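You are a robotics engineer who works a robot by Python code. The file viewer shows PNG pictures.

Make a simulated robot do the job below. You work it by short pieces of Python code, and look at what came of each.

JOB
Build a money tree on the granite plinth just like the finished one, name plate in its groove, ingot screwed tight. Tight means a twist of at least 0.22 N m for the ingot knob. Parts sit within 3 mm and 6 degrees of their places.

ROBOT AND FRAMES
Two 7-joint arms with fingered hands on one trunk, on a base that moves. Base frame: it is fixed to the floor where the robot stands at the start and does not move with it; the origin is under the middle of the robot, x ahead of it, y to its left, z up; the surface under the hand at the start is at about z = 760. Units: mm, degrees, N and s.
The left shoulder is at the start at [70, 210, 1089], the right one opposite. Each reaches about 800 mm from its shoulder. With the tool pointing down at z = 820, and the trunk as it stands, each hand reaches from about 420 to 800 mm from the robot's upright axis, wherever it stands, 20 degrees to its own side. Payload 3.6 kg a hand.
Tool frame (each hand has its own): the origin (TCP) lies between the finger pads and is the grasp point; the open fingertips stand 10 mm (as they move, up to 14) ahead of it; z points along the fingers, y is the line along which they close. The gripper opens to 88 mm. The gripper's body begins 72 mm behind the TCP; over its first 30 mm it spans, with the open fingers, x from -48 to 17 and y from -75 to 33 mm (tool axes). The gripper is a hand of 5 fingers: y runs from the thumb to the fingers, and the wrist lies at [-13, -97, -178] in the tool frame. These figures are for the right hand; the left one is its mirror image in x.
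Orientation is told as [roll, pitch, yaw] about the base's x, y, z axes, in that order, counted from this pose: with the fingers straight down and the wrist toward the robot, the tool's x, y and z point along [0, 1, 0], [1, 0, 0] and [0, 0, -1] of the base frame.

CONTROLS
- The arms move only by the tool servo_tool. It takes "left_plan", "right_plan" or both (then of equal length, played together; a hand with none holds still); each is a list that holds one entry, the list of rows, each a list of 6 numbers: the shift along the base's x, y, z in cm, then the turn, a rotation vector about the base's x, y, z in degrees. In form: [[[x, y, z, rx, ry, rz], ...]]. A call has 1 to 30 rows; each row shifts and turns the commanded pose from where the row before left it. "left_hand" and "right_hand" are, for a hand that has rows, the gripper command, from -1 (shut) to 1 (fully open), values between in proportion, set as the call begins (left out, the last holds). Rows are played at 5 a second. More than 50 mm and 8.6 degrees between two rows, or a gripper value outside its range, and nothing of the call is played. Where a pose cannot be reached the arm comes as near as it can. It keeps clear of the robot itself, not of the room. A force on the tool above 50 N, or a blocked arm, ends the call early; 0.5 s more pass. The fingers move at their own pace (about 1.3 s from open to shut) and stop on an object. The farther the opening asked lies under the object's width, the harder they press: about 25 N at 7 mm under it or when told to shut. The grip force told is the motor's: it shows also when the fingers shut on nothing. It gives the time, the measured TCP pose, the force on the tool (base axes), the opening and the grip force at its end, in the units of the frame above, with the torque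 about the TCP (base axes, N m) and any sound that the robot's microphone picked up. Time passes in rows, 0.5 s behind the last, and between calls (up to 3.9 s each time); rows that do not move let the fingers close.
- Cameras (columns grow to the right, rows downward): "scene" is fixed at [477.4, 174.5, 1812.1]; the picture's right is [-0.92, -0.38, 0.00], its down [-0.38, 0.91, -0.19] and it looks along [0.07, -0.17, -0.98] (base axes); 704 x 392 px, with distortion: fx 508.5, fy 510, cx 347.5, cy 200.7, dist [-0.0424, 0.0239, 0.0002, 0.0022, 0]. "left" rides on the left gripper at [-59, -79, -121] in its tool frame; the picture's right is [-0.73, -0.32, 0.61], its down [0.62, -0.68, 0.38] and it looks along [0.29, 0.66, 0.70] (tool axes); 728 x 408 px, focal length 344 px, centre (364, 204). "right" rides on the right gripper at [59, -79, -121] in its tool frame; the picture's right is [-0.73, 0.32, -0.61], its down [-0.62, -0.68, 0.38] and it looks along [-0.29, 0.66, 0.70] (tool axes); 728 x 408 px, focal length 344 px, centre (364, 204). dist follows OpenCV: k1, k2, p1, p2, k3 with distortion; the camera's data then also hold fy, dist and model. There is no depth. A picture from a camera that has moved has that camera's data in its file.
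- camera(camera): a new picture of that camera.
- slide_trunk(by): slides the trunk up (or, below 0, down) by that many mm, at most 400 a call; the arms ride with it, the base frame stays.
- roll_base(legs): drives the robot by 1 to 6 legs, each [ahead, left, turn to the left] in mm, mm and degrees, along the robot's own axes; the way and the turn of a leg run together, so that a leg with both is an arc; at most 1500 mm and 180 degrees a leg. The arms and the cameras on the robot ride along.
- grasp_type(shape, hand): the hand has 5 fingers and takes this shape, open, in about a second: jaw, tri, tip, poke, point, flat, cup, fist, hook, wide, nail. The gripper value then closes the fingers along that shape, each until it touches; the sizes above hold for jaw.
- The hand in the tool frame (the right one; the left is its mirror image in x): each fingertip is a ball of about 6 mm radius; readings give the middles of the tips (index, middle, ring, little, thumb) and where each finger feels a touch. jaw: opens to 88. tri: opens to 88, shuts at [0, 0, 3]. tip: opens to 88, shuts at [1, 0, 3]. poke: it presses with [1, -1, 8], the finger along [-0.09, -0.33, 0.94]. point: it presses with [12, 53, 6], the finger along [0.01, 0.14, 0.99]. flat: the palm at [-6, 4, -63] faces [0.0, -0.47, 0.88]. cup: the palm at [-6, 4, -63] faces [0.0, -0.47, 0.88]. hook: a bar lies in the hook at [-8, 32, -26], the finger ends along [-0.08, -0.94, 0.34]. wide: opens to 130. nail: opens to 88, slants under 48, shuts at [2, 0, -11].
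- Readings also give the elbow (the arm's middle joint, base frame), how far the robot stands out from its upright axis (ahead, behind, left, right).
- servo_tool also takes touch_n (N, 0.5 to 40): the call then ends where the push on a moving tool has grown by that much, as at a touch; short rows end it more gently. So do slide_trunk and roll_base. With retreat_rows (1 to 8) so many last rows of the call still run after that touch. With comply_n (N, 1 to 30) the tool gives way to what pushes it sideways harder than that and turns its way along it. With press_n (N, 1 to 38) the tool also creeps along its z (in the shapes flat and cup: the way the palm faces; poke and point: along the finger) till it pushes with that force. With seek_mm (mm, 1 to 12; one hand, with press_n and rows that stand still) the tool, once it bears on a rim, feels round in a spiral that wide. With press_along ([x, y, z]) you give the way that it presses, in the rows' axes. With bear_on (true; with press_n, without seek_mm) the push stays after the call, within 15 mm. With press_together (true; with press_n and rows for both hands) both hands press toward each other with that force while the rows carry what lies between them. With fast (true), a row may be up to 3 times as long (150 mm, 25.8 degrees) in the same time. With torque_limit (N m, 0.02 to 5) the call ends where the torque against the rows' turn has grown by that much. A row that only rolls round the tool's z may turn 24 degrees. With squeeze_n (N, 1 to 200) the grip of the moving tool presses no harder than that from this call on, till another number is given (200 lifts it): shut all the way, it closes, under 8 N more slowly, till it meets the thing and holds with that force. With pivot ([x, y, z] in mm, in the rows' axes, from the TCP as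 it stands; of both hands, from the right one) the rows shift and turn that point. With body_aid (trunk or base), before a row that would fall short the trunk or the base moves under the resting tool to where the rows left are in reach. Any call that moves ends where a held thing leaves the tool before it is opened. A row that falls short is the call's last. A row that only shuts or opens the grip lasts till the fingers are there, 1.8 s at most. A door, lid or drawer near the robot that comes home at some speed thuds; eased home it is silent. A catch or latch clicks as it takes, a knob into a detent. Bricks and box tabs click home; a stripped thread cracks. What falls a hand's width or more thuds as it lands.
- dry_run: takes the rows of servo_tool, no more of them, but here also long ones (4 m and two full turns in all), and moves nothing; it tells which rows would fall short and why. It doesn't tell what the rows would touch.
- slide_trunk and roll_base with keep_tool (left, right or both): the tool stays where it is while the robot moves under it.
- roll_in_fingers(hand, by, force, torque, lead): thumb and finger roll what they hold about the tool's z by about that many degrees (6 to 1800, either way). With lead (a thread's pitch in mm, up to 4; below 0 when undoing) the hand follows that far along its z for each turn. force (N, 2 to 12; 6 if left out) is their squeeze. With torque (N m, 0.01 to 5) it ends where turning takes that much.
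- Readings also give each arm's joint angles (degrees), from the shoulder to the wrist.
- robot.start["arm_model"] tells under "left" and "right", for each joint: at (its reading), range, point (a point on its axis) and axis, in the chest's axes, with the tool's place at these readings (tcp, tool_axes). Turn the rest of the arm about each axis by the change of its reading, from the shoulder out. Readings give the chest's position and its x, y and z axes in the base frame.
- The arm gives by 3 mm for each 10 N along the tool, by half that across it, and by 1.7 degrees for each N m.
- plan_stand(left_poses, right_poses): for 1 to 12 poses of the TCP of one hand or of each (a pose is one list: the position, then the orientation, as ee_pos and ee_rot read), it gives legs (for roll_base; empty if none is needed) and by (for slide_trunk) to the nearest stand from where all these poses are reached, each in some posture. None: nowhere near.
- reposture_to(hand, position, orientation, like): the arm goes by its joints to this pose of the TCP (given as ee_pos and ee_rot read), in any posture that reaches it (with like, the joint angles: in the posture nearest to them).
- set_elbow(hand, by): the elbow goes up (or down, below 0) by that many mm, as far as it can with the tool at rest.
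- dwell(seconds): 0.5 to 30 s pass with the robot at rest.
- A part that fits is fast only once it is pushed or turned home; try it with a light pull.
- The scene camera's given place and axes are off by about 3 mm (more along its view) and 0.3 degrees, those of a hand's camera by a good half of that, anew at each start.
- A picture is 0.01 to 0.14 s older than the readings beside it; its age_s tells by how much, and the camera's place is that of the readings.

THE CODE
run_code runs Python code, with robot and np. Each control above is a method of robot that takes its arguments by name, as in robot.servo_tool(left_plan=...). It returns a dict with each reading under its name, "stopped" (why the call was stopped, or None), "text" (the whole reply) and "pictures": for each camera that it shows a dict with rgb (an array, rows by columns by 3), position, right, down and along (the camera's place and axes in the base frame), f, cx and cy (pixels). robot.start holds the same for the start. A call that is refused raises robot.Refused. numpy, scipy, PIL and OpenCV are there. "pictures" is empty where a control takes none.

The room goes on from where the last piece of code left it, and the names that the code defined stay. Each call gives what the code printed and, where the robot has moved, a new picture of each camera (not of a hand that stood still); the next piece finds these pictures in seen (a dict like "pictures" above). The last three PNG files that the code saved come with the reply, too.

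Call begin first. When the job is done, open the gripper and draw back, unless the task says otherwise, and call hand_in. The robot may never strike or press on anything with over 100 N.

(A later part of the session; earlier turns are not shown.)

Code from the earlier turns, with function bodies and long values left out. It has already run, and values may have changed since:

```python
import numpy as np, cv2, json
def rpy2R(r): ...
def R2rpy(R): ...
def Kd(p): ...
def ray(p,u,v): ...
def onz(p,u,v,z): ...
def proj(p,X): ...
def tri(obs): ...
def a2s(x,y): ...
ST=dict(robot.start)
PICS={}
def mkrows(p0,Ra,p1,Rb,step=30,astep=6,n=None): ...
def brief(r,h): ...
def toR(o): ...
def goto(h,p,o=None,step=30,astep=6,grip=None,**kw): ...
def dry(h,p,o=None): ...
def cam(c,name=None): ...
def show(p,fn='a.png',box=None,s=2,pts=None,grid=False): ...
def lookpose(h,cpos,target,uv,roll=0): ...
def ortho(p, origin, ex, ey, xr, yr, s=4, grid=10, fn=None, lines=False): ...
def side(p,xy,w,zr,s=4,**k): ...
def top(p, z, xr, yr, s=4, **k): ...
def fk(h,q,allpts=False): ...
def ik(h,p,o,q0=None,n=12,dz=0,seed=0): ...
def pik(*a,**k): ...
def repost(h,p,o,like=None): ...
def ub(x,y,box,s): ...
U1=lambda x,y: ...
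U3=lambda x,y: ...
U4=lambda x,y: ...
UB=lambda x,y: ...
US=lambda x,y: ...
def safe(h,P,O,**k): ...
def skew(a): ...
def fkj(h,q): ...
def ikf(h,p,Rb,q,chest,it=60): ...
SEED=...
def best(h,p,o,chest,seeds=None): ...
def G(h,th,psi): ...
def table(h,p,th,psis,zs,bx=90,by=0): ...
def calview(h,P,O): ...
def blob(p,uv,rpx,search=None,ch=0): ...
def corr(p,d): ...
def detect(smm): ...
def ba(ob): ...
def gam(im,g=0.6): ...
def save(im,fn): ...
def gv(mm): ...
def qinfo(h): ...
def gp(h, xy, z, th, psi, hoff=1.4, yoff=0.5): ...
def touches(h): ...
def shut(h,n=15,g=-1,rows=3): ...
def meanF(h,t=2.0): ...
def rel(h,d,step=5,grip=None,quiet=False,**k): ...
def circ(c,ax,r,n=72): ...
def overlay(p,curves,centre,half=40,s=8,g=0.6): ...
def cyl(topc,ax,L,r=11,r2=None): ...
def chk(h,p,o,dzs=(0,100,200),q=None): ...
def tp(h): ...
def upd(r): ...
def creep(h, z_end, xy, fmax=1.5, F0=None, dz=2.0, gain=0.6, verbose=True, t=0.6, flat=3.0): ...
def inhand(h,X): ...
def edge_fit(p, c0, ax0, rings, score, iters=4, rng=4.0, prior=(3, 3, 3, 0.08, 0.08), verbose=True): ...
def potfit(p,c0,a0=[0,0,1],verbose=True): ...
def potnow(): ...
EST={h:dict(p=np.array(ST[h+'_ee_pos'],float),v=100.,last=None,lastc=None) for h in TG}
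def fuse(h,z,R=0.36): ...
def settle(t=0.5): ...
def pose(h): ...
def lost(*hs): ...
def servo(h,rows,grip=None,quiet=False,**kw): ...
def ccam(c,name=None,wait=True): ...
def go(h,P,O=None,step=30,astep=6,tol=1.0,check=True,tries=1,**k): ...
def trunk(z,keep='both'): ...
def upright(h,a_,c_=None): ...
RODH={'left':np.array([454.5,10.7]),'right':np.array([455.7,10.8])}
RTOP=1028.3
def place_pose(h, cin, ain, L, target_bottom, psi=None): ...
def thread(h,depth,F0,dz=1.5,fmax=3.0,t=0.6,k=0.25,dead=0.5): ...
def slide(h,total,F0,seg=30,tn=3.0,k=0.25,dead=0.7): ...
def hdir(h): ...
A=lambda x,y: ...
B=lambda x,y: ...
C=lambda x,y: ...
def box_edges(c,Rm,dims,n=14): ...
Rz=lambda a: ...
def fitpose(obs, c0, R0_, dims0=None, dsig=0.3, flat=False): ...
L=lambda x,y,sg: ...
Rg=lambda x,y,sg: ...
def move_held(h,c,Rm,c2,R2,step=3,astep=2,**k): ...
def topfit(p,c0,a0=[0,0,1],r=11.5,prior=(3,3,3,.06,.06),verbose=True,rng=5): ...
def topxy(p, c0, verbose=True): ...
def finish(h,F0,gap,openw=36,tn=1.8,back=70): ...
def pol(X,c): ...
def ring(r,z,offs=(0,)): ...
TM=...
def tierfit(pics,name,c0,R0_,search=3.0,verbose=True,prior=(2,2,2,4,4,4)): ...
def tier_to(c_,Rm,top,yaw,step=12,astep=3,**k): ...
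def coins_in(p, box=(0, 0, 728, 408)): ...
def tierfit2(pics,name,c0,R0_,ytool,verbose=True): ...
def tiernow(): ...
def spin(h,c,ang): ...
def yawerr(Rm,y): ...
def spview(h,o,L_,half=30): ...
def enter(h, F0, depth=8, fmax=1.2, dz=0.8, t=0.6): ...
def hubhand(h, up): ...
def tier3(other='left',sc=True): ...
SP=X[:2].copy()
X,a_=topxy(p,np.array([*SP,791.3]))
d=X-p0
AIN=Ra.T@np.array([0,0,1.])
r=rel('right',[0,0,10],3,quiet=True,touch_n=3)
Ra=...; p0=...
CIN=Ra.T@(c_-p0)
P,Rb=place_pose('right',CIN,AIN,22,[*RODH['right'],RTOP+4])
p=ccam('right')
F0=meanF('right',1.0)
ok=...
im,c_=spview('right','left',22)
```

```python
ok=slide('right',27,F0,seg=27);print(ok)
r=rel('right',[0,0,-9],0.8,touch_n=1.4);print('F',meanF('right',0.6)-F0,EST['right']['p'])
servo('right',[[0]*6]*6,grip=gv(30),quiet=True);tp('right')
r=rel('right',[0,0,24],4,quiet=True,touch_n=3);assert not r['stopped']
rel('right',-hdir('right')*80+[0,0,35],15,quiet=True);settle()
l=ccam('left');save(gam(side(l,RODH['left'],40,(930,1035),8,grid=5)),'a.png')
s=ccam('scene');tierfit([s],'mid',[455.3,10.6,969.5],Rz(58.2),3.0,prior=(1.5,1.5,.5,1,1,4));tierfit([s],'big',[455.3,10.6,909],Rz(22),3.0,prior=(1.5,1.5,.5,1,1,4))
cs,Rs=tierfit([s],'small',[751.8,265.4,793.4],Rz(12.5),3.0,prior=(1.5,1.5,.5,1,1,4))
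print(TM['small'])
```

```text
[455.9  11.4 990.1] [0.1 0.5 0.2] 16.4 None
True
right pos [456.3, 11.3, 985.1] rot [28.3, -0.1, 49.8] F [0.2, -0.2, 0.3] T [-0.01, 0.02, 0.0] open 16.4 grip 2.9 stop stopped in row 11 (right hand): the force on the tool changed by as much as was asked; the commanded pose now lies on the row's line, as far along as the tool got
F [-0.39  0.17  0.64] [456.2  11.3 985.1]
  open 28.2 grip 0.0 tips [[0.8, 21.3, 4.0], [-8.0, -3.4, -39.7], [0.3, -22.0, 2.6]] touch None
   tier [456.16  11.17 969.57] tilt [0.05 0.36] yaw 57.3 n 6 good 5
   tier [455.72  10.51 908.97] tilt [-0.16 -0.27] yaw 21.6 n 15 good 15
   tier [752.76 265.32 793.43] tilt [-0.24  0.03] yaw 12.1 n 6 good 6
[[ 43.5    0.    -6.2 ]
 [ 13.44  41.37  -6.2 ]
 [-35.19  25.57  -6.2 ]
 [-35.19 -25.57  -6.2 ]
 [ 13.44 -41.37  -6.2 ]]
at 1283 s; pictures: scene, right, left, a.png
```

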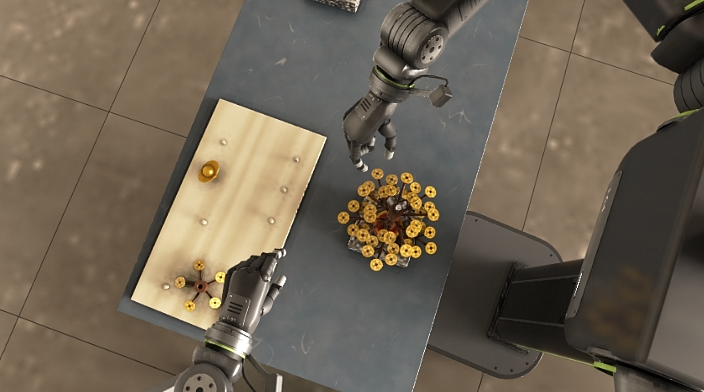

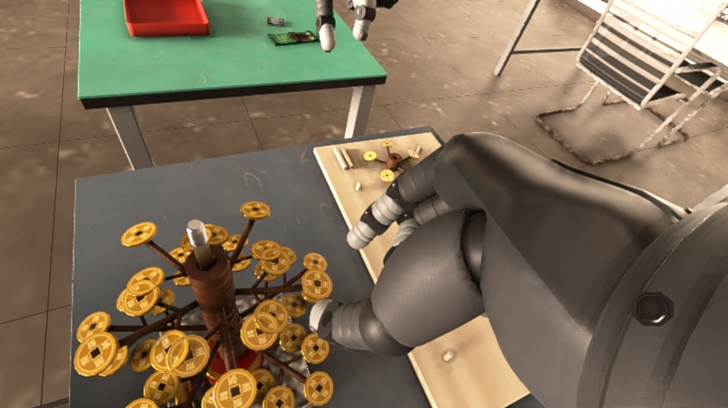

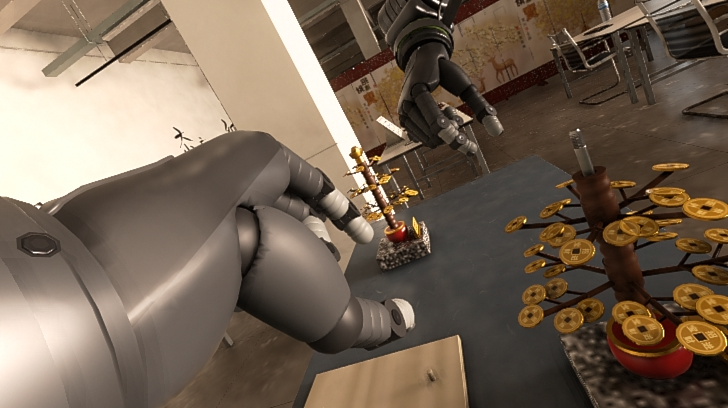

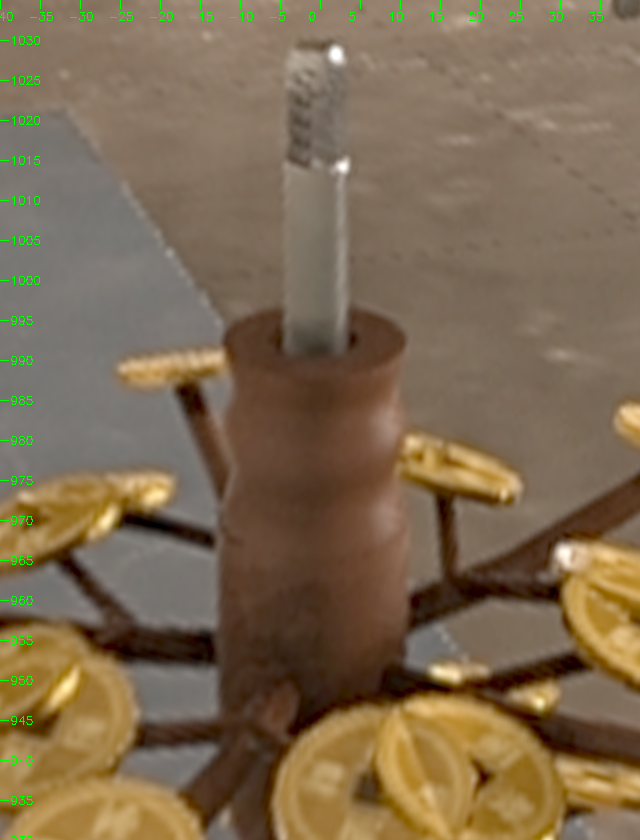

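```python
print(ST['chest position'],ST['left_joint angles'])
cz=ST['chest position'][2]
for psi in (-5.9,30.1,-41.9):
    P,O=gp('left',cs[:2],789,28,psi,1.0,-0.5);chk('left',P,O,dzs=(1100-cz,1150-cz))
    P,O=gp('left',RODH['left'],1045,28,psi-61.9,1.0,-0.5);chk('left',P,O,dzs=(1300-cz,1350-cz))
go('right',[570,-120,1130],[20,-35,68],step=30,astep=7)
```

```text
[92.8, -7.2, 1281.9] [51.4, 55.5, -61.2, 82.1, 147.0, -64.9, -74.8]
left
     [753.36 266.27 789.  ]
     [-28.    0.   -5.9]
     dz-181: m32 [ 55  40 -51  55  89 -49  -1] ez973
     dz-131: m33 [ 51  34 -44  46  87 -48 -10] ez999
left
     [ 455.61   10.61 1045.  ]
     [-28.    0.  -67.8]
     dz18: m28 [ 64  45 -79 116  97 -53   2] ez1202
     dz68: m29 [ 56  43 -78 111  93 -52  -3] ez1221
left
     [752.69 266.44 789.  ]
     [-28.    0.   30.1]
     dz-181: --
     dz-131: --
left
     [ 455.45   11.29 1045.  ]
     [-28.    0.  -31.8]
     dz18: m10 [ 58  51 -78 134  51 -50  62] ez1191
     dz68: m15 [ 46  50 -75 129  46 -48  57] ez1203
left
     [753.8  265.73 789.  ]
     [-28.    0.  -41.9]
     dz-181: --
     dz-131: --
left
     [ 455.35    9.98 1045.  ]
     [ -28.     0.  -103.8]
     dz18: m11 [ 78  31 -93  97 123 -70 -39] ez1240
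     dz68: m13 [ 71  29 -93  93 119 -68 -43] ez1260
right est [ 569.3 -120.2 1130.6] rot [19.9, -35.1, 68.0] F [0.11, 0.47, 0.17] open 28.2 grip 0.2
at 1288 s; pictures: scene, right
```

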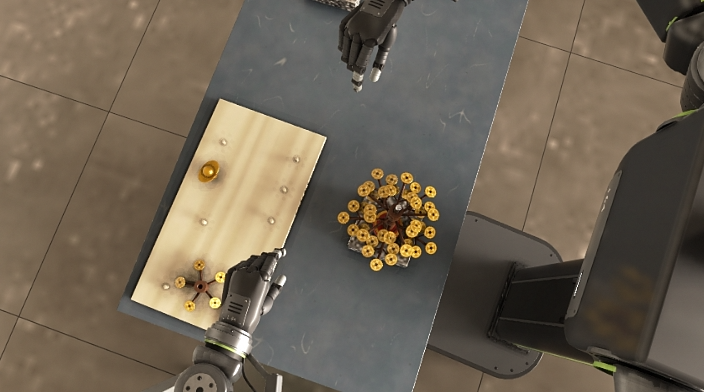

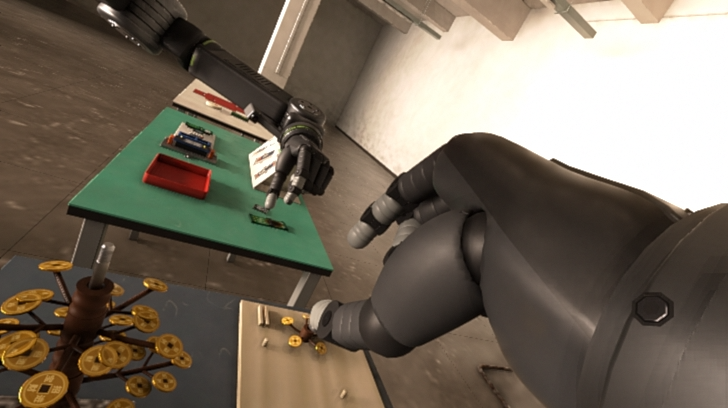

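```python
go('right',[585,-140,1180],None,step=30)
P,O=gp('left',cs[:2],1050,28,-5.9,1.0,-0.5);go('left',P,O,step=30,astep=7,grip=gv(30))
trunk(1105,None)
P,O=gp('left',cs[:2],815,28,-5.9,1.0,-0.5);go('left',P,O,step=12,touch_n=3)
p=ccam('left');s=ccam('scene',wait=False)
cs,Rs=tierfit([p],'small',cs,Rs,3.0,prior=(2,2,.5,1,1,4))
show(p,'a.png',(220,150,560,408),3,[proj(p,cs+Rs@m) for m in TM['small']]+[proj(p,cs)])
```

```text
right est [ 584.9 -139.6 1180. ] rot [19.9, -35.1, 68.0] F [-0.41, -0.15, 0.16] open 28.2 grip 0.0
left est [ 753.7  266.6 1050.3] rot [-27.8, 0.1, -5.9] F [-0.09, 0.18, 0.13] open 30.0 grip 0.1
trunk [92.2, -7.2, 1107.2] None
left est [753.4 266.2 815.4] rot [-27.8, 0.2, -6.1] F [-0.35, 0.2, 0.08] open 30.0 grip 0.0
   tier [753.4  264.81 793.12] tilt [-0.13  0.13] yaw 12.1 n 4 good 4
at 1303 s; pictures: scene, right, left, a.png
```

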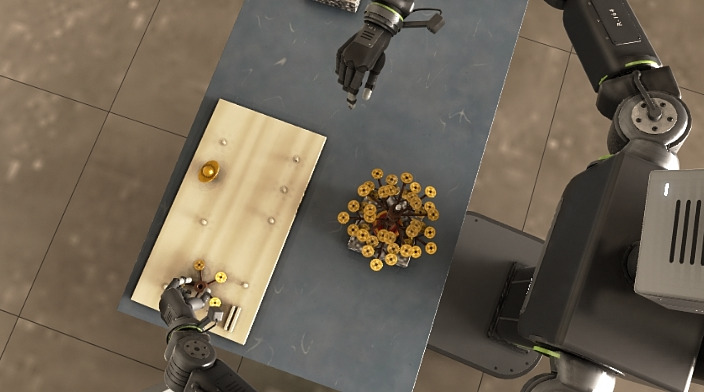

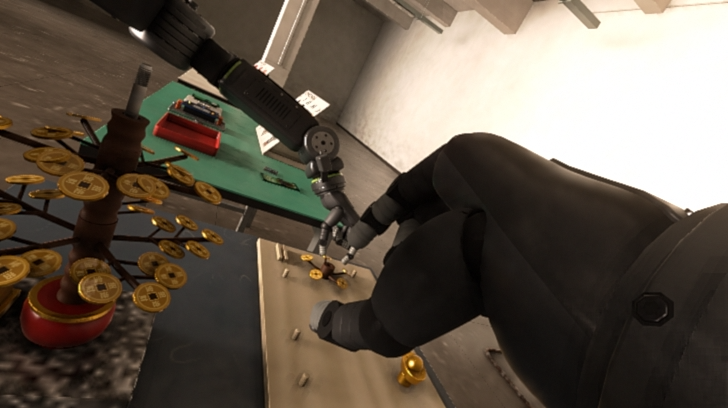

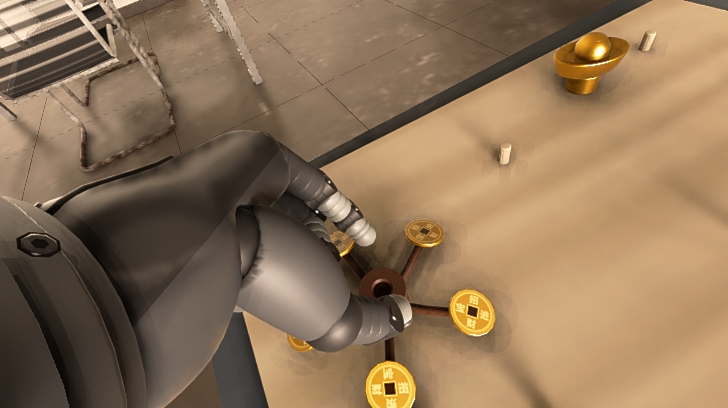

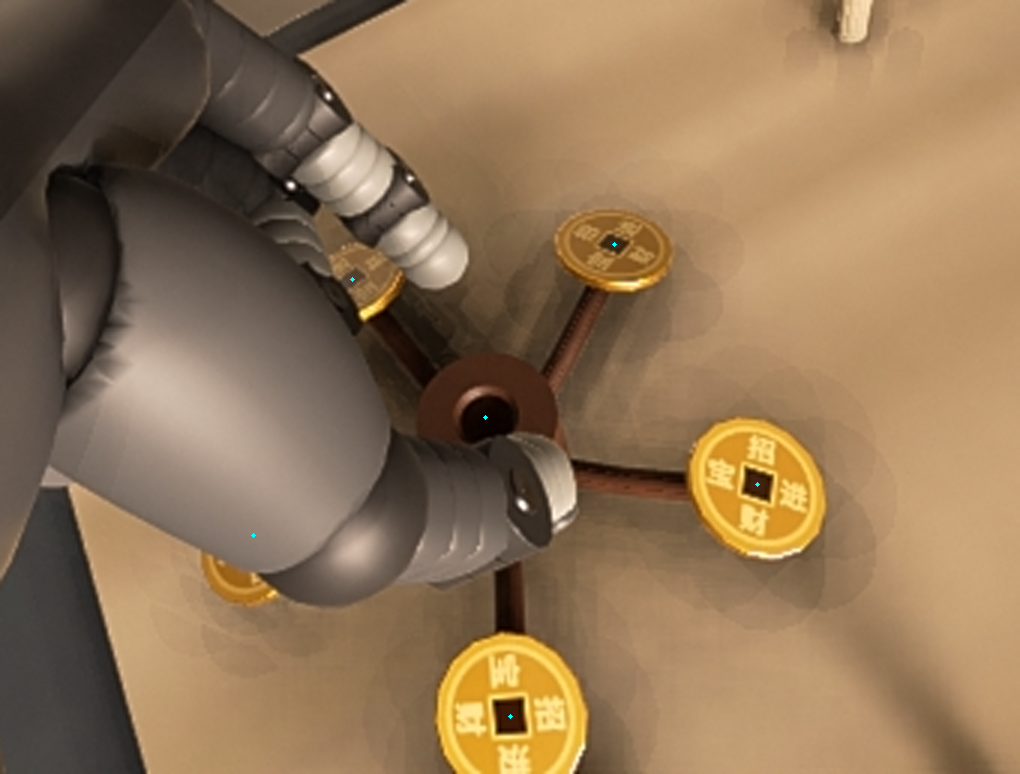

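```python
servo('left',[[0]*6]*3,grip=gv(26),quiet=True)
P,O=gp('left',cs[:2],803,28,-5.9,1.0,-0.8);go('left',P,O,step=5,touch_n=2.5,tol=.7)
p=ccam('left');cs,Rs=tierfit([p],'small',cs,Rs,3.0,prior=(2,2,.3,1,1,4))
P,O=gp('left',cs[:2],788.9,28,-5.9,1.0,-0.8);go('left',P,O,step=2.5,touch_n=2.0,tol=.7)
p=ccam('left');cs,Rs=tierfit([p],'small',cs,Rs,3.0,prior=(2,2,.3,1,1,4));p0,Ra=pose('left');d=cs-p0;print('h',d@hdir('left'),'y',d@Ra[:,1],'up',d[2]);tp('left')
```

```text
left est [754.  265.5 802.7] rot [-28.0, -0.4, -5.9] F [-0.59, 0.35, 0.03] open 25.8 grip 0.1
   tier [753.46 264.86 792.98] tilt [-0.58  0.25] yaw 11.9 n 5 good 4
left est [754.9 265.4 788.9] rot [-28.1, -0.2, -6.0] F [0.13, 0.22, -0.05] open 25.8 grip 0.1
   tier [752.88 265.16 792.95] tilt [-0.09  0.19] yaw 12.3 n 4 good 3
h 0.37385366948840115 y -2.037757396111246 up 3.9170427652013586
  open 25.8 grip 0.1 tips [[-0.4, 19.5, 3.4], [6.7, -3.2, -39.4], [-0.1, -19.9, 2.1]] touch None
at 1310 s; pictures: scene, left
```

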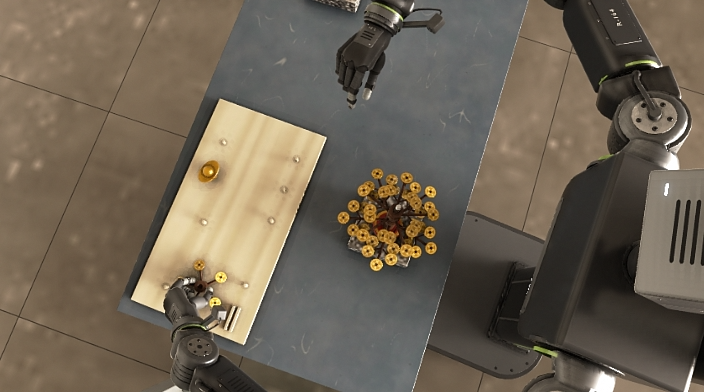

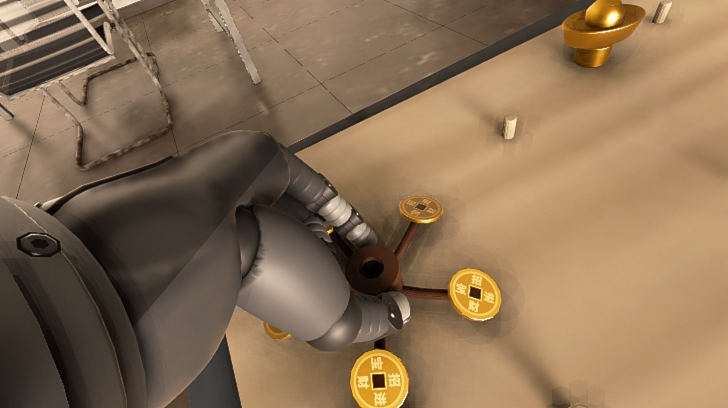

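```python
rel('left',-Ra[:,1]*1.2-hdir('left')*0.4+[0,0,-0.5],5,quiet=True)
shut('left',6,rows=6)
p=ccam('left');cs,Rs=tierfit([p],'small',cs,Rs,3.0,prior=(2,2,.3,1,1,4));p0,Ra=pose('left');d=cs-p0;print('h',d@hdir('left'),'y',d@Ra[:,1],'up',d[2])
TI=dict(c=Ra.T@d,R=Ra.T@Rs,name='small',h='left')
r=rel('left',[0,0,14],2,quiet=True,touch_n=3);print(r['stopped']);r=rel('left',[0,0,16],5,quiet=True);print(meanF('left',0.6),ST['left_opening'],ST['left_finger_force'])
c_,Rm=tiernow()
meanF('left',1.5);c_,Rm=tiernow()
```

```text
left pos [753.7, 264.4, 789.2] rot [-28.1, -0.2, -6.0] F [0.2, -0.3, 0.8] T [0.0, 0.0, 0.03] open 15.3 grip 6.4 stop None
  tips [[-0.3, 12.3, 4.0], [7.3, -1.3, -49.1], [20.1, -4.3, -54.4], [31.1, -4.6, -58.8], [-0.3, -15.6, 1.7]]
left_touch: [[1.2, 9.1, 3.0], -, -, -, [1.4, -11.0, 1.1]]
   tier [753.39 267.08 792.95] tilt [1.03 0.31] yaw 10.1 n 4 good 4
h -1.6223898966009502 y -0.6995983916418649 up 4.278057688104923
None
[ 0.06 -0.12 -0.44] 15.3 6.3
   tier [752.94 267.56 822.4 ] tilt [1.53 1.97] yaw 10.0 n 4 good 4
     t 1318.6 in hand [-0.17 -0.6  -4.24] open 15.3
   tier [752.95 267.57 822.34] tilt [1.55 2.04] yaw 10.1 n 4 good 4
     t 1320.6 in hand [-0.14 -0.58 -4.19] open 15.3
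at 1321 s; pictures: scene, left
```

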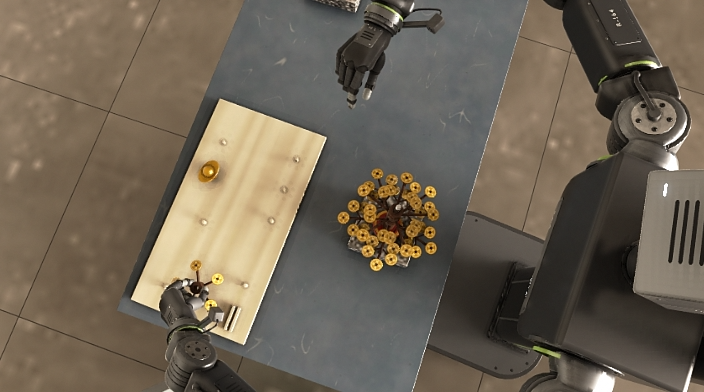

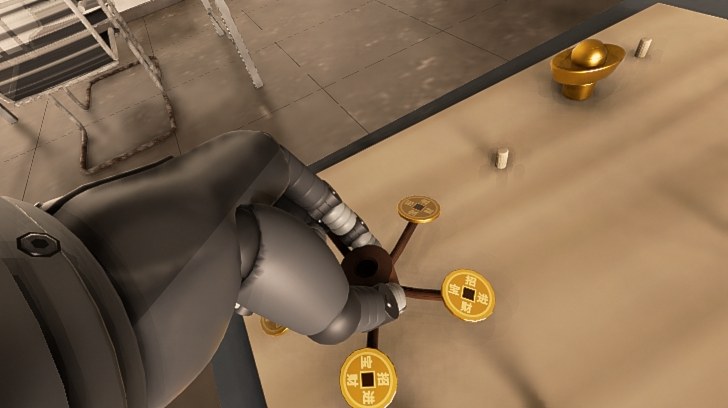

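```python
c0=TI['c'].copy();meanF('left',4);c_,Rm=tiernow()
assert np.linalg.norm(TI['c']-c0)<0.4
rel('left',[0,0,65],12,quiet=True)
trunk(1305,None)
go('right',[570,-110,1080],[20,-35,68],step=35)
c_,Rm=tiernow()
p0,Ra=pose('left');cur=np.degrees(np.arctan2(Rm[1,0],Rm[0,0]));print(cur)
D=Rz(22.2-72)@Rm.T;Pt=np.array([*RODH['left'],1080])+D@(p0-c_);print(Pt,R2rpy(D@Ra))
go('left',Pt,D@Ra,step=16,astep=4)
c_,Rm,p,l,s=tier3('right')
```

```text
tier [752.96 267.56 822.33] tilt [1.54 2.05] yaw 10.0 n 4 good 4
     t 1325.1 in hand [-0.14 -0.57 -4.18] open 15.3
trunk [93.7, -7.8, 1303.7] None
right est [ 569.4 -110.1 1079.7] rot [20.1, -35.2, 67.9] F [0.24, -0.17, -0.24] open 28.2 grip 0.1
   tier [ 753.24  268.65 1084.92] tilt [0.06 2.97] yaw 7.5 n 4 good 4
     t 1334.4 in hand [ 0.32 -0.69 -4.17] open 14.9
7.535843608763174
[ 452.97    9.16 1076.36] [-25.14   0.05 -63.35]
left est [ 452.8    9.5 1075.9] rot [-24.8, 0.2, -63.6] F [-0.33, -0.16, -0.73] open 14.1 grip 5.6
   tier [ 455.52   11.42 1079.45] tilt [ 2.   -0.48] yaw 25.1 n 4 good 4
  with scene:   tier [ 455.52   11.43 1079.47] tilt [ 2.01 -0.51] yaw 25.1 n 7 good 5
  all:   tier [ 455.54   11.29 1079.  ] tilt [ 2.84 -0.48] yaw 24.8 n 9 good 4
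at 1343 s; pictures: scene, right, left
```

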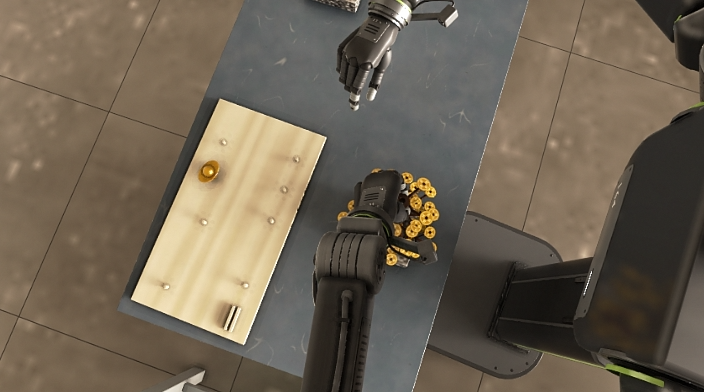

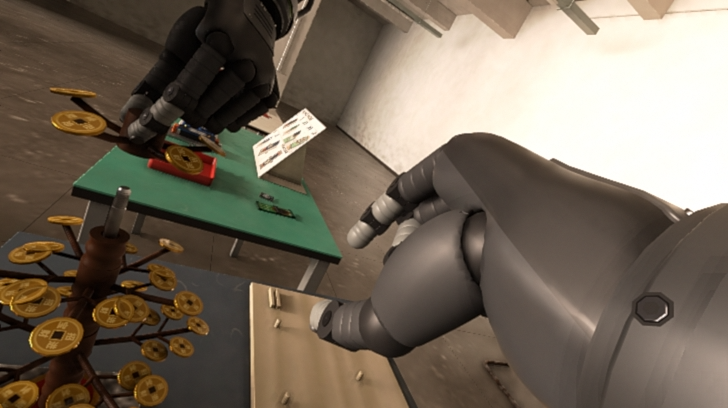

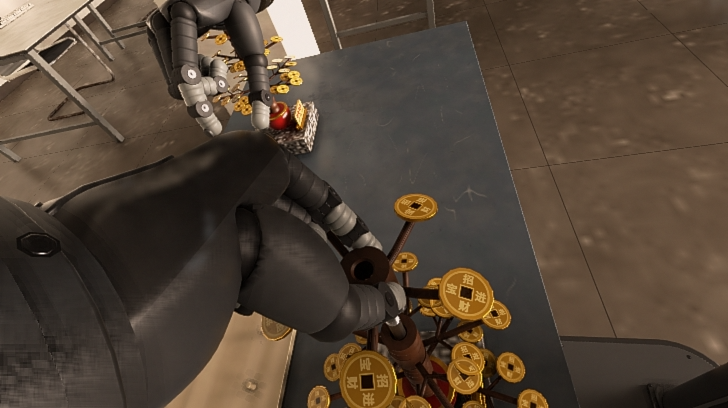

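```python
tier_to(c_,Rm,[*RODH['left'],1055.8],22.2,step=8)
c_,Rm=tiernow();l=ccam('right',wait=False)
a=side(l,RODH['right'],30,(1005,1075),10,grid=5)
save(gam(a),'a.png');d=np.array(RODH['right'])-l['position'][:2];d/=np.linalg.norm(d);print('ex',d[1],-d[0])
```

```text
tier [ 454.43   10.82 1055.77] tilt [-0.1   0.38] yaw 22.7 n 4 good 3
     t 1344.3 in hand [ 1.27 -0.7  -4.57] open 14.1
ex 0.9809598960054111 0.19421040762290048
at 1344 s; pictures: scene, left, a.png
```

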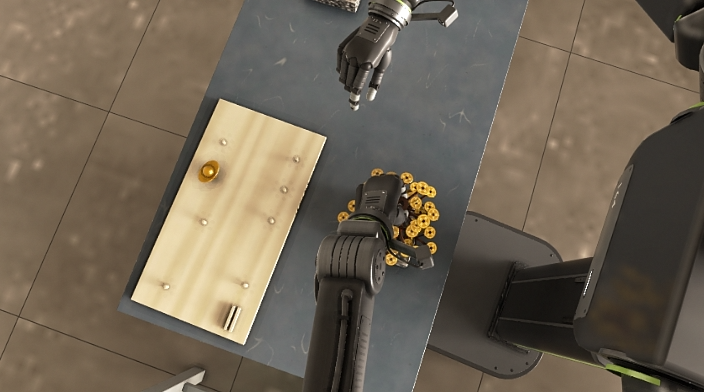

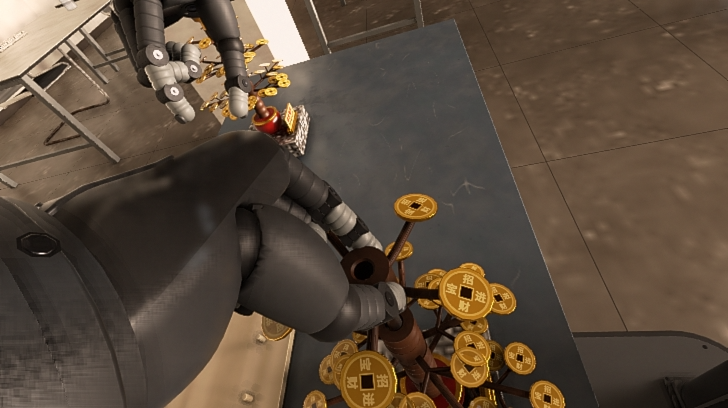

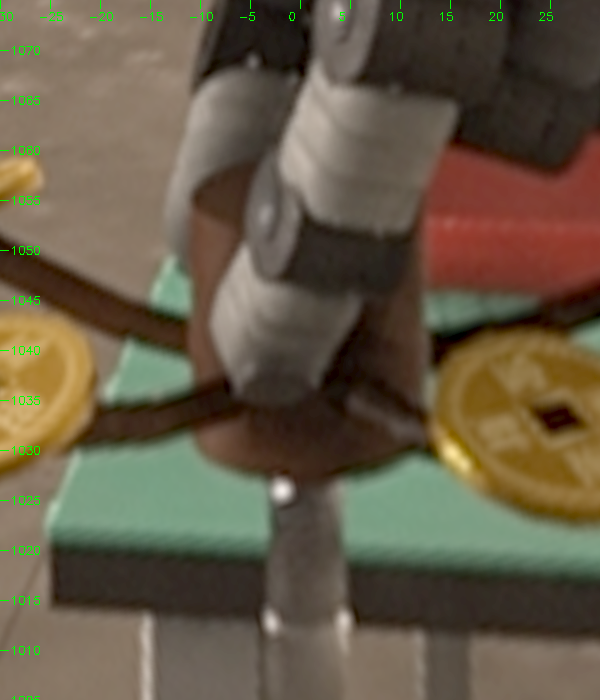

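```python
F0=meanF('left',0.8);print(F0)
rel('left',[0,0,-2],5,quiet=True)
ok=enter('left',F0,depth=6,dz=1.0,t=0.5);print(ok)
if ok: ok=thread('left',27,F0,dz=3,t=0.5);print(ok)
c_,Rm=tiernow()
```

```text
[-0.07 -0.3  -0.28]
    [ 451.7    9.3 1049. ] [ 0.3  0.5 -0. ]
    [ 451.5    9.2 1048.1] [-0.6  0.6 -0. ]
    [ 451.5    9.4 1046.8] [ 0.4  0.3 -0.3]
    [ 451.5    9.3 1045.7] [ 0.   0.2 -0.2]
    [ 451.4    9.3 1044.5] [0.2 0.3 0.1]
    [ 451.3    9.3 1043.5] [-0.4  0.1  0.1]
True
    [ 451.1    9.1 1040.5] [0.1 0.1 0. ]
    [ 451.1    9.1 1037.5] [-0.1  0.2 -0. ]
    [ 451.1    9.3 1034.5] [ 0.1  0.4 -0.1]
    [ 451.     9.4 1031.4] [0.  0.1 0.1]
    [ 451.2    9.5 1028.4] [ 0.2 -0.2 -0. ]
    [ 451.1    9.6 1025.5] [ 0.   0.  -0.1]
    [ 451.     9.4 1022.7] [ 0.3  0.2 -0.1]
    [ 451.     9.3 1019.7] [ 0.2  0.  -0.1]
    [ 451.1    9.3 1016.6] [-0.1 -0.1  0.3]
True
   tier [ 454.77   11.48 1020.61] tilt [ 1.45 -0.25] yaw 20.5 n 3 good 3
     t 1362.0 in hand [ 2.11 -0.57 -5.3 ] open 14.6
at 1362 s; pictures: scene, left
```

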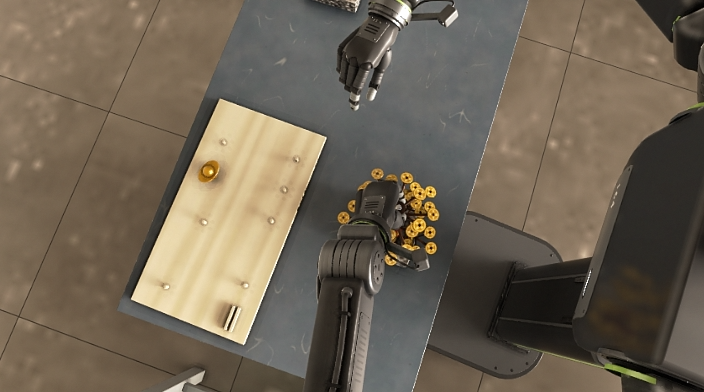

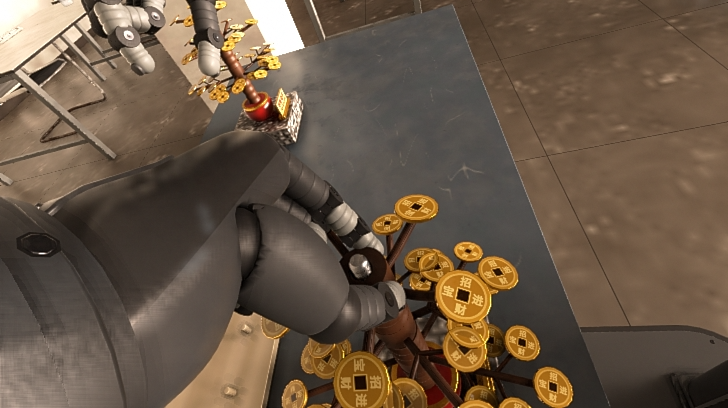

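```python
spin('left',RODH['left'],3.0)
c_,Rm=tiernow()
r=rel('left',[0,0,-9],0.8,touch_n=1.4);print('F',meanF('left',0.6)-F0,EST['left']['p'])
c_,Rm=tiernow()
servo('left',[[0]*6]*6,grip=gv(25),quiet=True);tp('left')
r=rel('left',[0,0,28],3,quiet=True,touch_n=3);assert not r['stopped']
p=ccam('left');tierfit([p],'small',[*RODH['left'],1015.5],Rz(23),3.0,prior=(1.5,1.5,1.5,2,2,4))
rel('left',-hdir('left')*80+[0,0,25],15,quiet=True);settle()
p=ccam('left');s=ccam('scene');l=ccam('right')
def allt(pics):
    for n,z,y in (('small',1015.5,22.2),('mid',969.5,58.2),('big',909,22)): print(n,end='');tierfit(pics,n,[455.3,10.8,z],Rz(y),3.0,prior=(1.5,1.5,.7,1,1,4))
allt([s]);allt([p])
save(gam(side(l,RODH['right'],40,(960,1040),10,grid=5)),'a.png')
```

```text
tier [ 454.62   11.35 1020.56] tilt [ 1.24 -0.31] yaw 23.4 n 3 good 3
     t 1363.3 in hand [ 2.26 -0.6  -5.41] open 14.6
left pos [451.0, 8.5, 1010.6] rot [-23.4, -1.3, -63.5] F [-0.7, -0.9, 0.2] T [-0.01, -0.01, 0.01] open 14.6 grip 5.7 stop stopped in row 9 (left hand): the force on the tool changed by as much as was asked; the commanded pose now lies on the row's line, as far along as the tool got
F [ 0.09 -0.75  0.06] [ 451.     8.5 1010.6]
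   tier [ 454.82   11.25 1014.83] tilt [0.6  0.06] yaw 24.1 n 3 good 3
     t 1366.8 in hand [ 2.02 -0.69 -5.48] open 14.6
  open 24.7 grip 0.1 tips [[0.4, 18.5, 4.4], [7.0, -2.8, -40.9], [0.6, -19.3, 2.0]] touch None
   tier [ 454.51   11.28 1015.45] tilt [-0.2   0.22] yaw 24.1 n 2 good 2
small   tier [ 455.43   11.83 1015.46] tilt [-0.08 -0.05] yaw 23.9 n 5 good 5
mid   tier [456.12  11.16 969.62] tilt [-0.05  0.31] yaw 57.3 n 5 good 5
big   tier [455.68  10.52 908.98] tilt [-0.43 -0.  ] yaw 21.6 n 13 good 10
small   tier [ 454.68   11.43 1015.95] tilt [-0.11  0.01] yaw 23.9 n 5 good 5
mid   tier [455.43  10.95 970.78] tilt [-0.07  0.01] yaw 57.3 n 4 good 4
big   tier [455.    10.06 909.87] tilt [-0.19 -0.05] yaw 21.6 n 7 good 7
at 1376 s; pictures: scene, left, a.png
```

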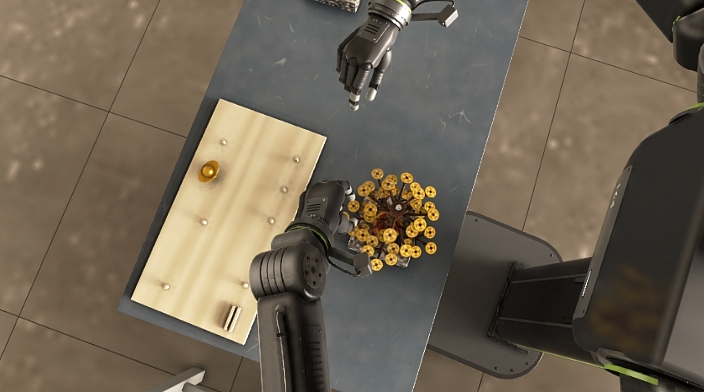

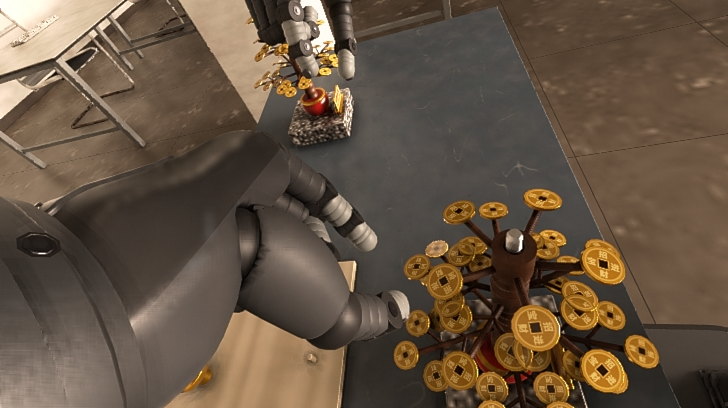

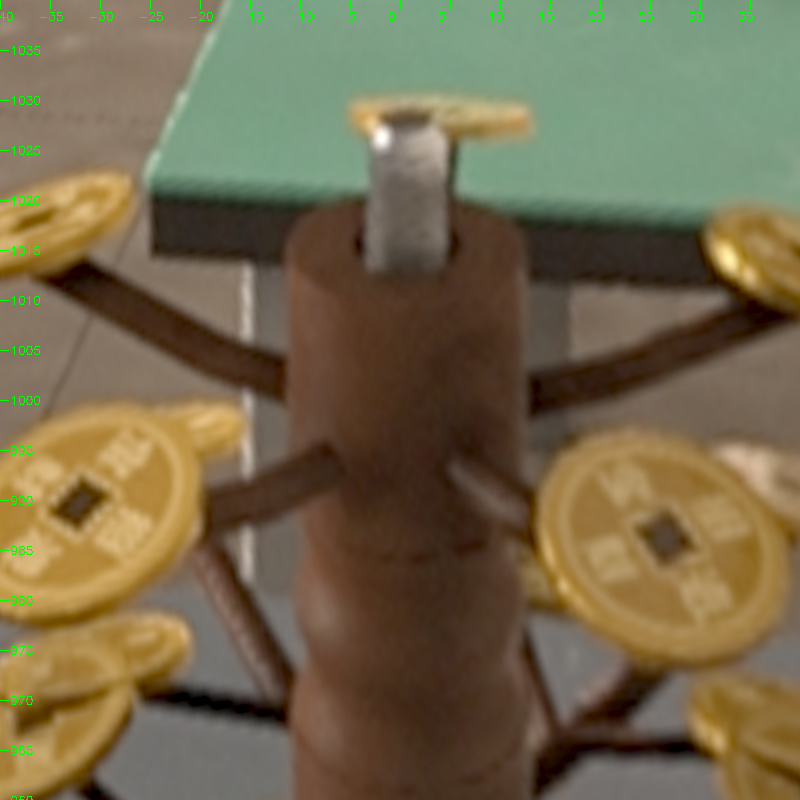

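```python
am=robot.start['arm_model']['right']
print(am.keys() if isinstance(am,dict) else type(am))
import json;print(json.dumps(am)[:2500])
```

```text
dict_keys(['at', 'range', 'point', 'axis', 'slides', 'tcp', 'tool_axes'])
{"at": [103.67, 57.98, -86.97, 117.66, -108.92, 80.92, -119.2], "range": [[-66.0, 170.0], [-23.0, 147.0], [-147.0, 147.0], [2.0, 144.0], [-164.0, 164.0], [-81.0, 81.0], [-172.0, 172.0]], "point": [[67.1, -142.5, 0.3], [67.1, -210.5, 0.3], [114.5, -288.5, 11.9], [248.6, -455.2, 46.5], [317.4, -389.5, 68.7], [412.0, -218.7, 101.5], [445.3, -218.7, 57.8]], "axis": [[0.0, -1.0, -0.0002], [0.2389, 0.0002, -0.971], [0.5148, -0.8479, 0.1266], [-0.2821, -0.0282, 0.959], [0.4781, 0.8625, 0.166], [-0.6953, 0.4871, -0.5284], [0.6053, 0.0006, -0.796]], "slides": [false, false, false, false, false, false, false], "tcp": [509.7, -206.0, -75.9], "tool_axes": [[-0.001, 1.0, 0.0], [1.0, 0.001, 0.0044], [0.0044, 0.0, -1.0]]}
at 1376 s; pictures: none, as the robot has not moved
```

```python
print(SEED)
print([k for k in robot.start.keys()])
print([l for l in robot.start['text'].split('\n') if 'trunk' in l.lower()][:5])
def scan(h,xyz,cz,q0,psi0,th=0,pitch=0,chestxy=None):
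    ch=np.array([*(chestxy or ST['chest position'][:2]),cz]);out={}
    for sg in (1,-1):
        q=q0
        for psi in np.arange(psi0,psi0+sg*260,sg*15):
            o=G(h,th,psi);o[1]=pitch
            r=best(h,xyz,o,ch,[list(q)])
            if r is None: break
            q=r[2];out[psi]=(r[1],q,r[3][3][2])
    return out
for cz in (1250,1320,1400,1480):
    o=scan('right',[456,10.5,1040],cz,[60,44,-81,127,58,-49,54],50)
    print(cz,' '.join('%d:%.0f'%(k,o[k][0]) for k in sorted(o)))
```

```text
{'right': [[60, 50, -60, 100, 60, -50, 30], [90, 40, -95, 110, -110, 50, -130], [20, 40, -10, 100, 0, -40, 40]], 'left': [[60, 50, -60, 100, 60, -50, 30], [90, 40, -95, 110, -110, 50, -130], [20, 40, -10, 100, 0, -40, 40]]}
['stopped', 'text', 'clock', 'left_ee_pos', 'left_ee_rot', 'left_wrist_force', 'left_wrist_torque', 'left_opening', 'left_finger_force', 'left_shape', 'left_fingertips', 'left_joint angles', 'left_elbow', 'right_ee_pos', 'right_ee_rot', 'right_wrist_force', 'right_wrist_torque', 'right_opening', 'right_finger_force', 'right_shape', 'right_fingertips', 'right_joint angles', 'right_elbow', 'trunk travel left (down, up)', 'robot x, y, heading', 'stands out', 'chest position', 'chest axes', 'pictures', 'arm_model']
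['trunk travel left (down, up): [-625.0, 315.0]']
1250 -85:2 -70:5 -55:8 -40:10 -25:10 -10:10 5:11 20:8 35:8 50:10 65:13 80:18 95:23 110:23 125:18 140:12 155:6 170:0
1320 -70:0 -55:3 -40:6 -25:5 -10:5 5:5 20:7 35:12 50:13 65:16 80:21 95:26 110:25 125:20 140:14 155:9 170:4 185:0
1400 -55:0 -40:0 -25:0 -10:0 5:0 20:3 35:11 50:20 65:24 80:28 95:30 110:27 125:22 140:16 155:11 170:6 185:1
1480 -25:4 -10:8 5:10 20:9 35:16 50:26 65:31 80:33 95:32 110:28 125:23 140:17 155:11 170:6 185:1
at 1376 s; pictures: none, as the robot has not moved
```

```python
for h in ('right','left'):
  for th in (0,15,28):
    for cz in (1000,1060,1120):
        ch=np.array([92,-7,cz]);res=[]
        for psi in range(-90,91,15):
            r=best(h,[839,47,797],G(h,th,psi),ch,[[58,33,-75,76,23,-57,80],[55,40,-51,55,89,-49,-1]])
            res.append('%d:%.0f'%(psi,r[1]) if r else '')
        print(h,th,cz,' '.join(x for x in res if x))
print(pose('left')[0],ST['left_ee_rot'],ST['trunk travel left (down, up)'],ST['chest position'])
```

```text
right 0 1000 
right 0 1060 
right 0 1120 
right 15 1000 
right 15 1060 
right 15 1120 
right 28 1000 -30:11 -15:14
right 28 1060 
right 28 1120 
left 0 1000 -15:10 0:10
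left 0 1060 
left 0 1120 
left 15 1000 0:28 15:25 30:19 45:13
left 15 1060 0:19 15:25 30:21
left 15 1120 
left 28 1000 0:32 15:32 30:25 45:17 60:10
left 28 1060 0:22 15:33 30:29 45:20 60:14
left 28 1120 15:26 30:26 45:21
[ 521.07   49.5  1064.51] [-23.4, -1.3, -63.7] [-840.0, 100.0] [92.3, -6.9, 1303.2]
at 1376 s; pictures: none, as the robot has not moved
```

```python
go('left',[600,110,1120],None,step=25)
P,O=gp('left',(740,110),1130,20,0,0,0);go('left',P,O,step=30,astep=7,grip=gv(55))
go('right',[640,-140,1200],[20,-25,45],step=30)
trunk(1045,None)
print(pose('left')[0],pose('right')[0],ST['left_elbow'],ST['right_elbow'])
for roll in (0,20):
  for cp in ([720,-90,880],[740,-110,860],[700,-30,880]):
    P,O=lookpose('right',np.array(cp,float),[839,47,790],(250,150),roll);print(cp,roll);chk('right',P,O,dzs=(0,))
```

```text
left est [ 599.3  109.6 1119.8] rot [-23.4, -1.3, -63.7] F [0.37, 0.24, -0.02] open 24.7 grip 0.0
left est [ 740.2  109.6 1130.3] rot [-20.0, 0.4, -0.1] F [-0.02, -0.18, -0.08] open 54.9 grip 0.1
right est [ 639.6 -139.7 1200. ] rot [19.5, -25.0, 45.0] F [0.0, -0.3, -0.18] open 28.2 grip 0.0
trunk [92.9, -7.1, 1046.1] None
[740.3 111.  872.8] [ 637.4 -139.1  940.5] [416.7, 368.7, 1078.2] [337.3, -467.8, 1036.3]
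[720, -90, 880] 0
right
     [848.59 -42.82 806.7 ]
     [  0.   -25.43  46.15]
     dz0: m19 [ 70   2 -38  21  86 -41 -59] ez963
[740, -110, 860] 0
right
     [863.62 -38.08 799.34]
     [  0.   -31.15  55.01]
     dz0: --
[700, -30, 880] 0
right
     [833.18 -31.79 800.05]
     [  0.   -22.28  26.02]
     dz0: m36 [ 68  13 -69  53  47 -32  19] ez943
[720, -90, 880] 20
right
     [835.33 -44.71 786.29]
     [ 20.   -21.63  28.72]
     dz0: m21 [ 67   3 -37  23  86 -42 -40] ez948
[740, -110, 860] 20
right
     [853.35 -40.31 779.83]
     [ 20.   -27.71  38.36]
     dz0: --
[700, -30, 880] 20
right
     [818.24 -29.13 779.24]
     [ 20.   -18.27   8.05]
     dz0: m39 [ 64  16 -67  57  45 -31  41] ez926
at 1391 s; pictures: scene, right, left
```

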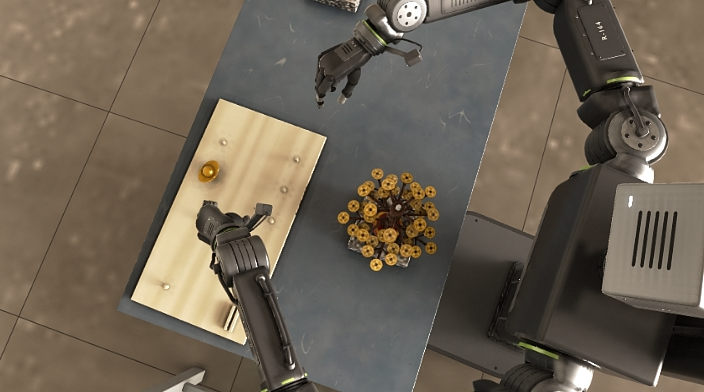

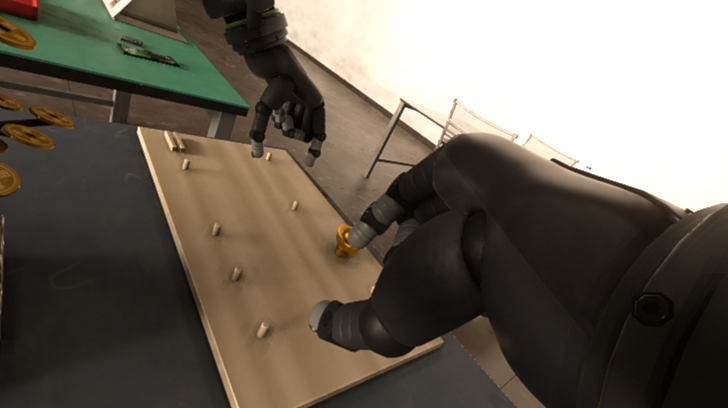

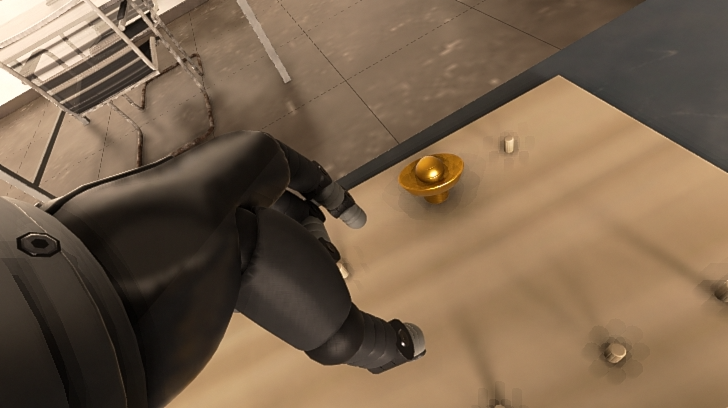

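```python
go('right',[760,-90,880],[0,-25,35],step=25)
go('right',[815,-55,818],[0,-25,35],step=15,touch_n=3)
go('left',[805,115,825],[-20,-10,0],step=15,touch_n=3)
PICS['i_l']=l=ccam('left');PICS['i_r']=p=ccam('right');PICS['i_s']=s=ccam('scene')
a=side(l,(839,47),40,(755,830),10,grid=5);b=side(p,(839,47),40,(755,830),10,grid=5)
save(np.hstack([gam(a),gam(b)]),'a.png');print(l['position'],p['position'])
```

```text
right est [760.3 -89.4 880.2] rot [-0.3, -24.4, 35.1] F [0.24, -0.32, -0.19] open 28.2 grip 0.1
right est [815.1 -54.7 818.3] rot [-0.2, -24.6, 35.3] F [-0.3, -0.31, 0.06] open 28.2 grip 0.0
left est [805.6 114.5 824.7] rot [-19.9, -10.1, -0.1] F [0.22, 0.14, -0.28] open 54.9 grip 0.1
[702.33  97.78 942.11] [682.35 -78.13 896.19]
at 1407 s; pictures: scene, right, left, a.png
```

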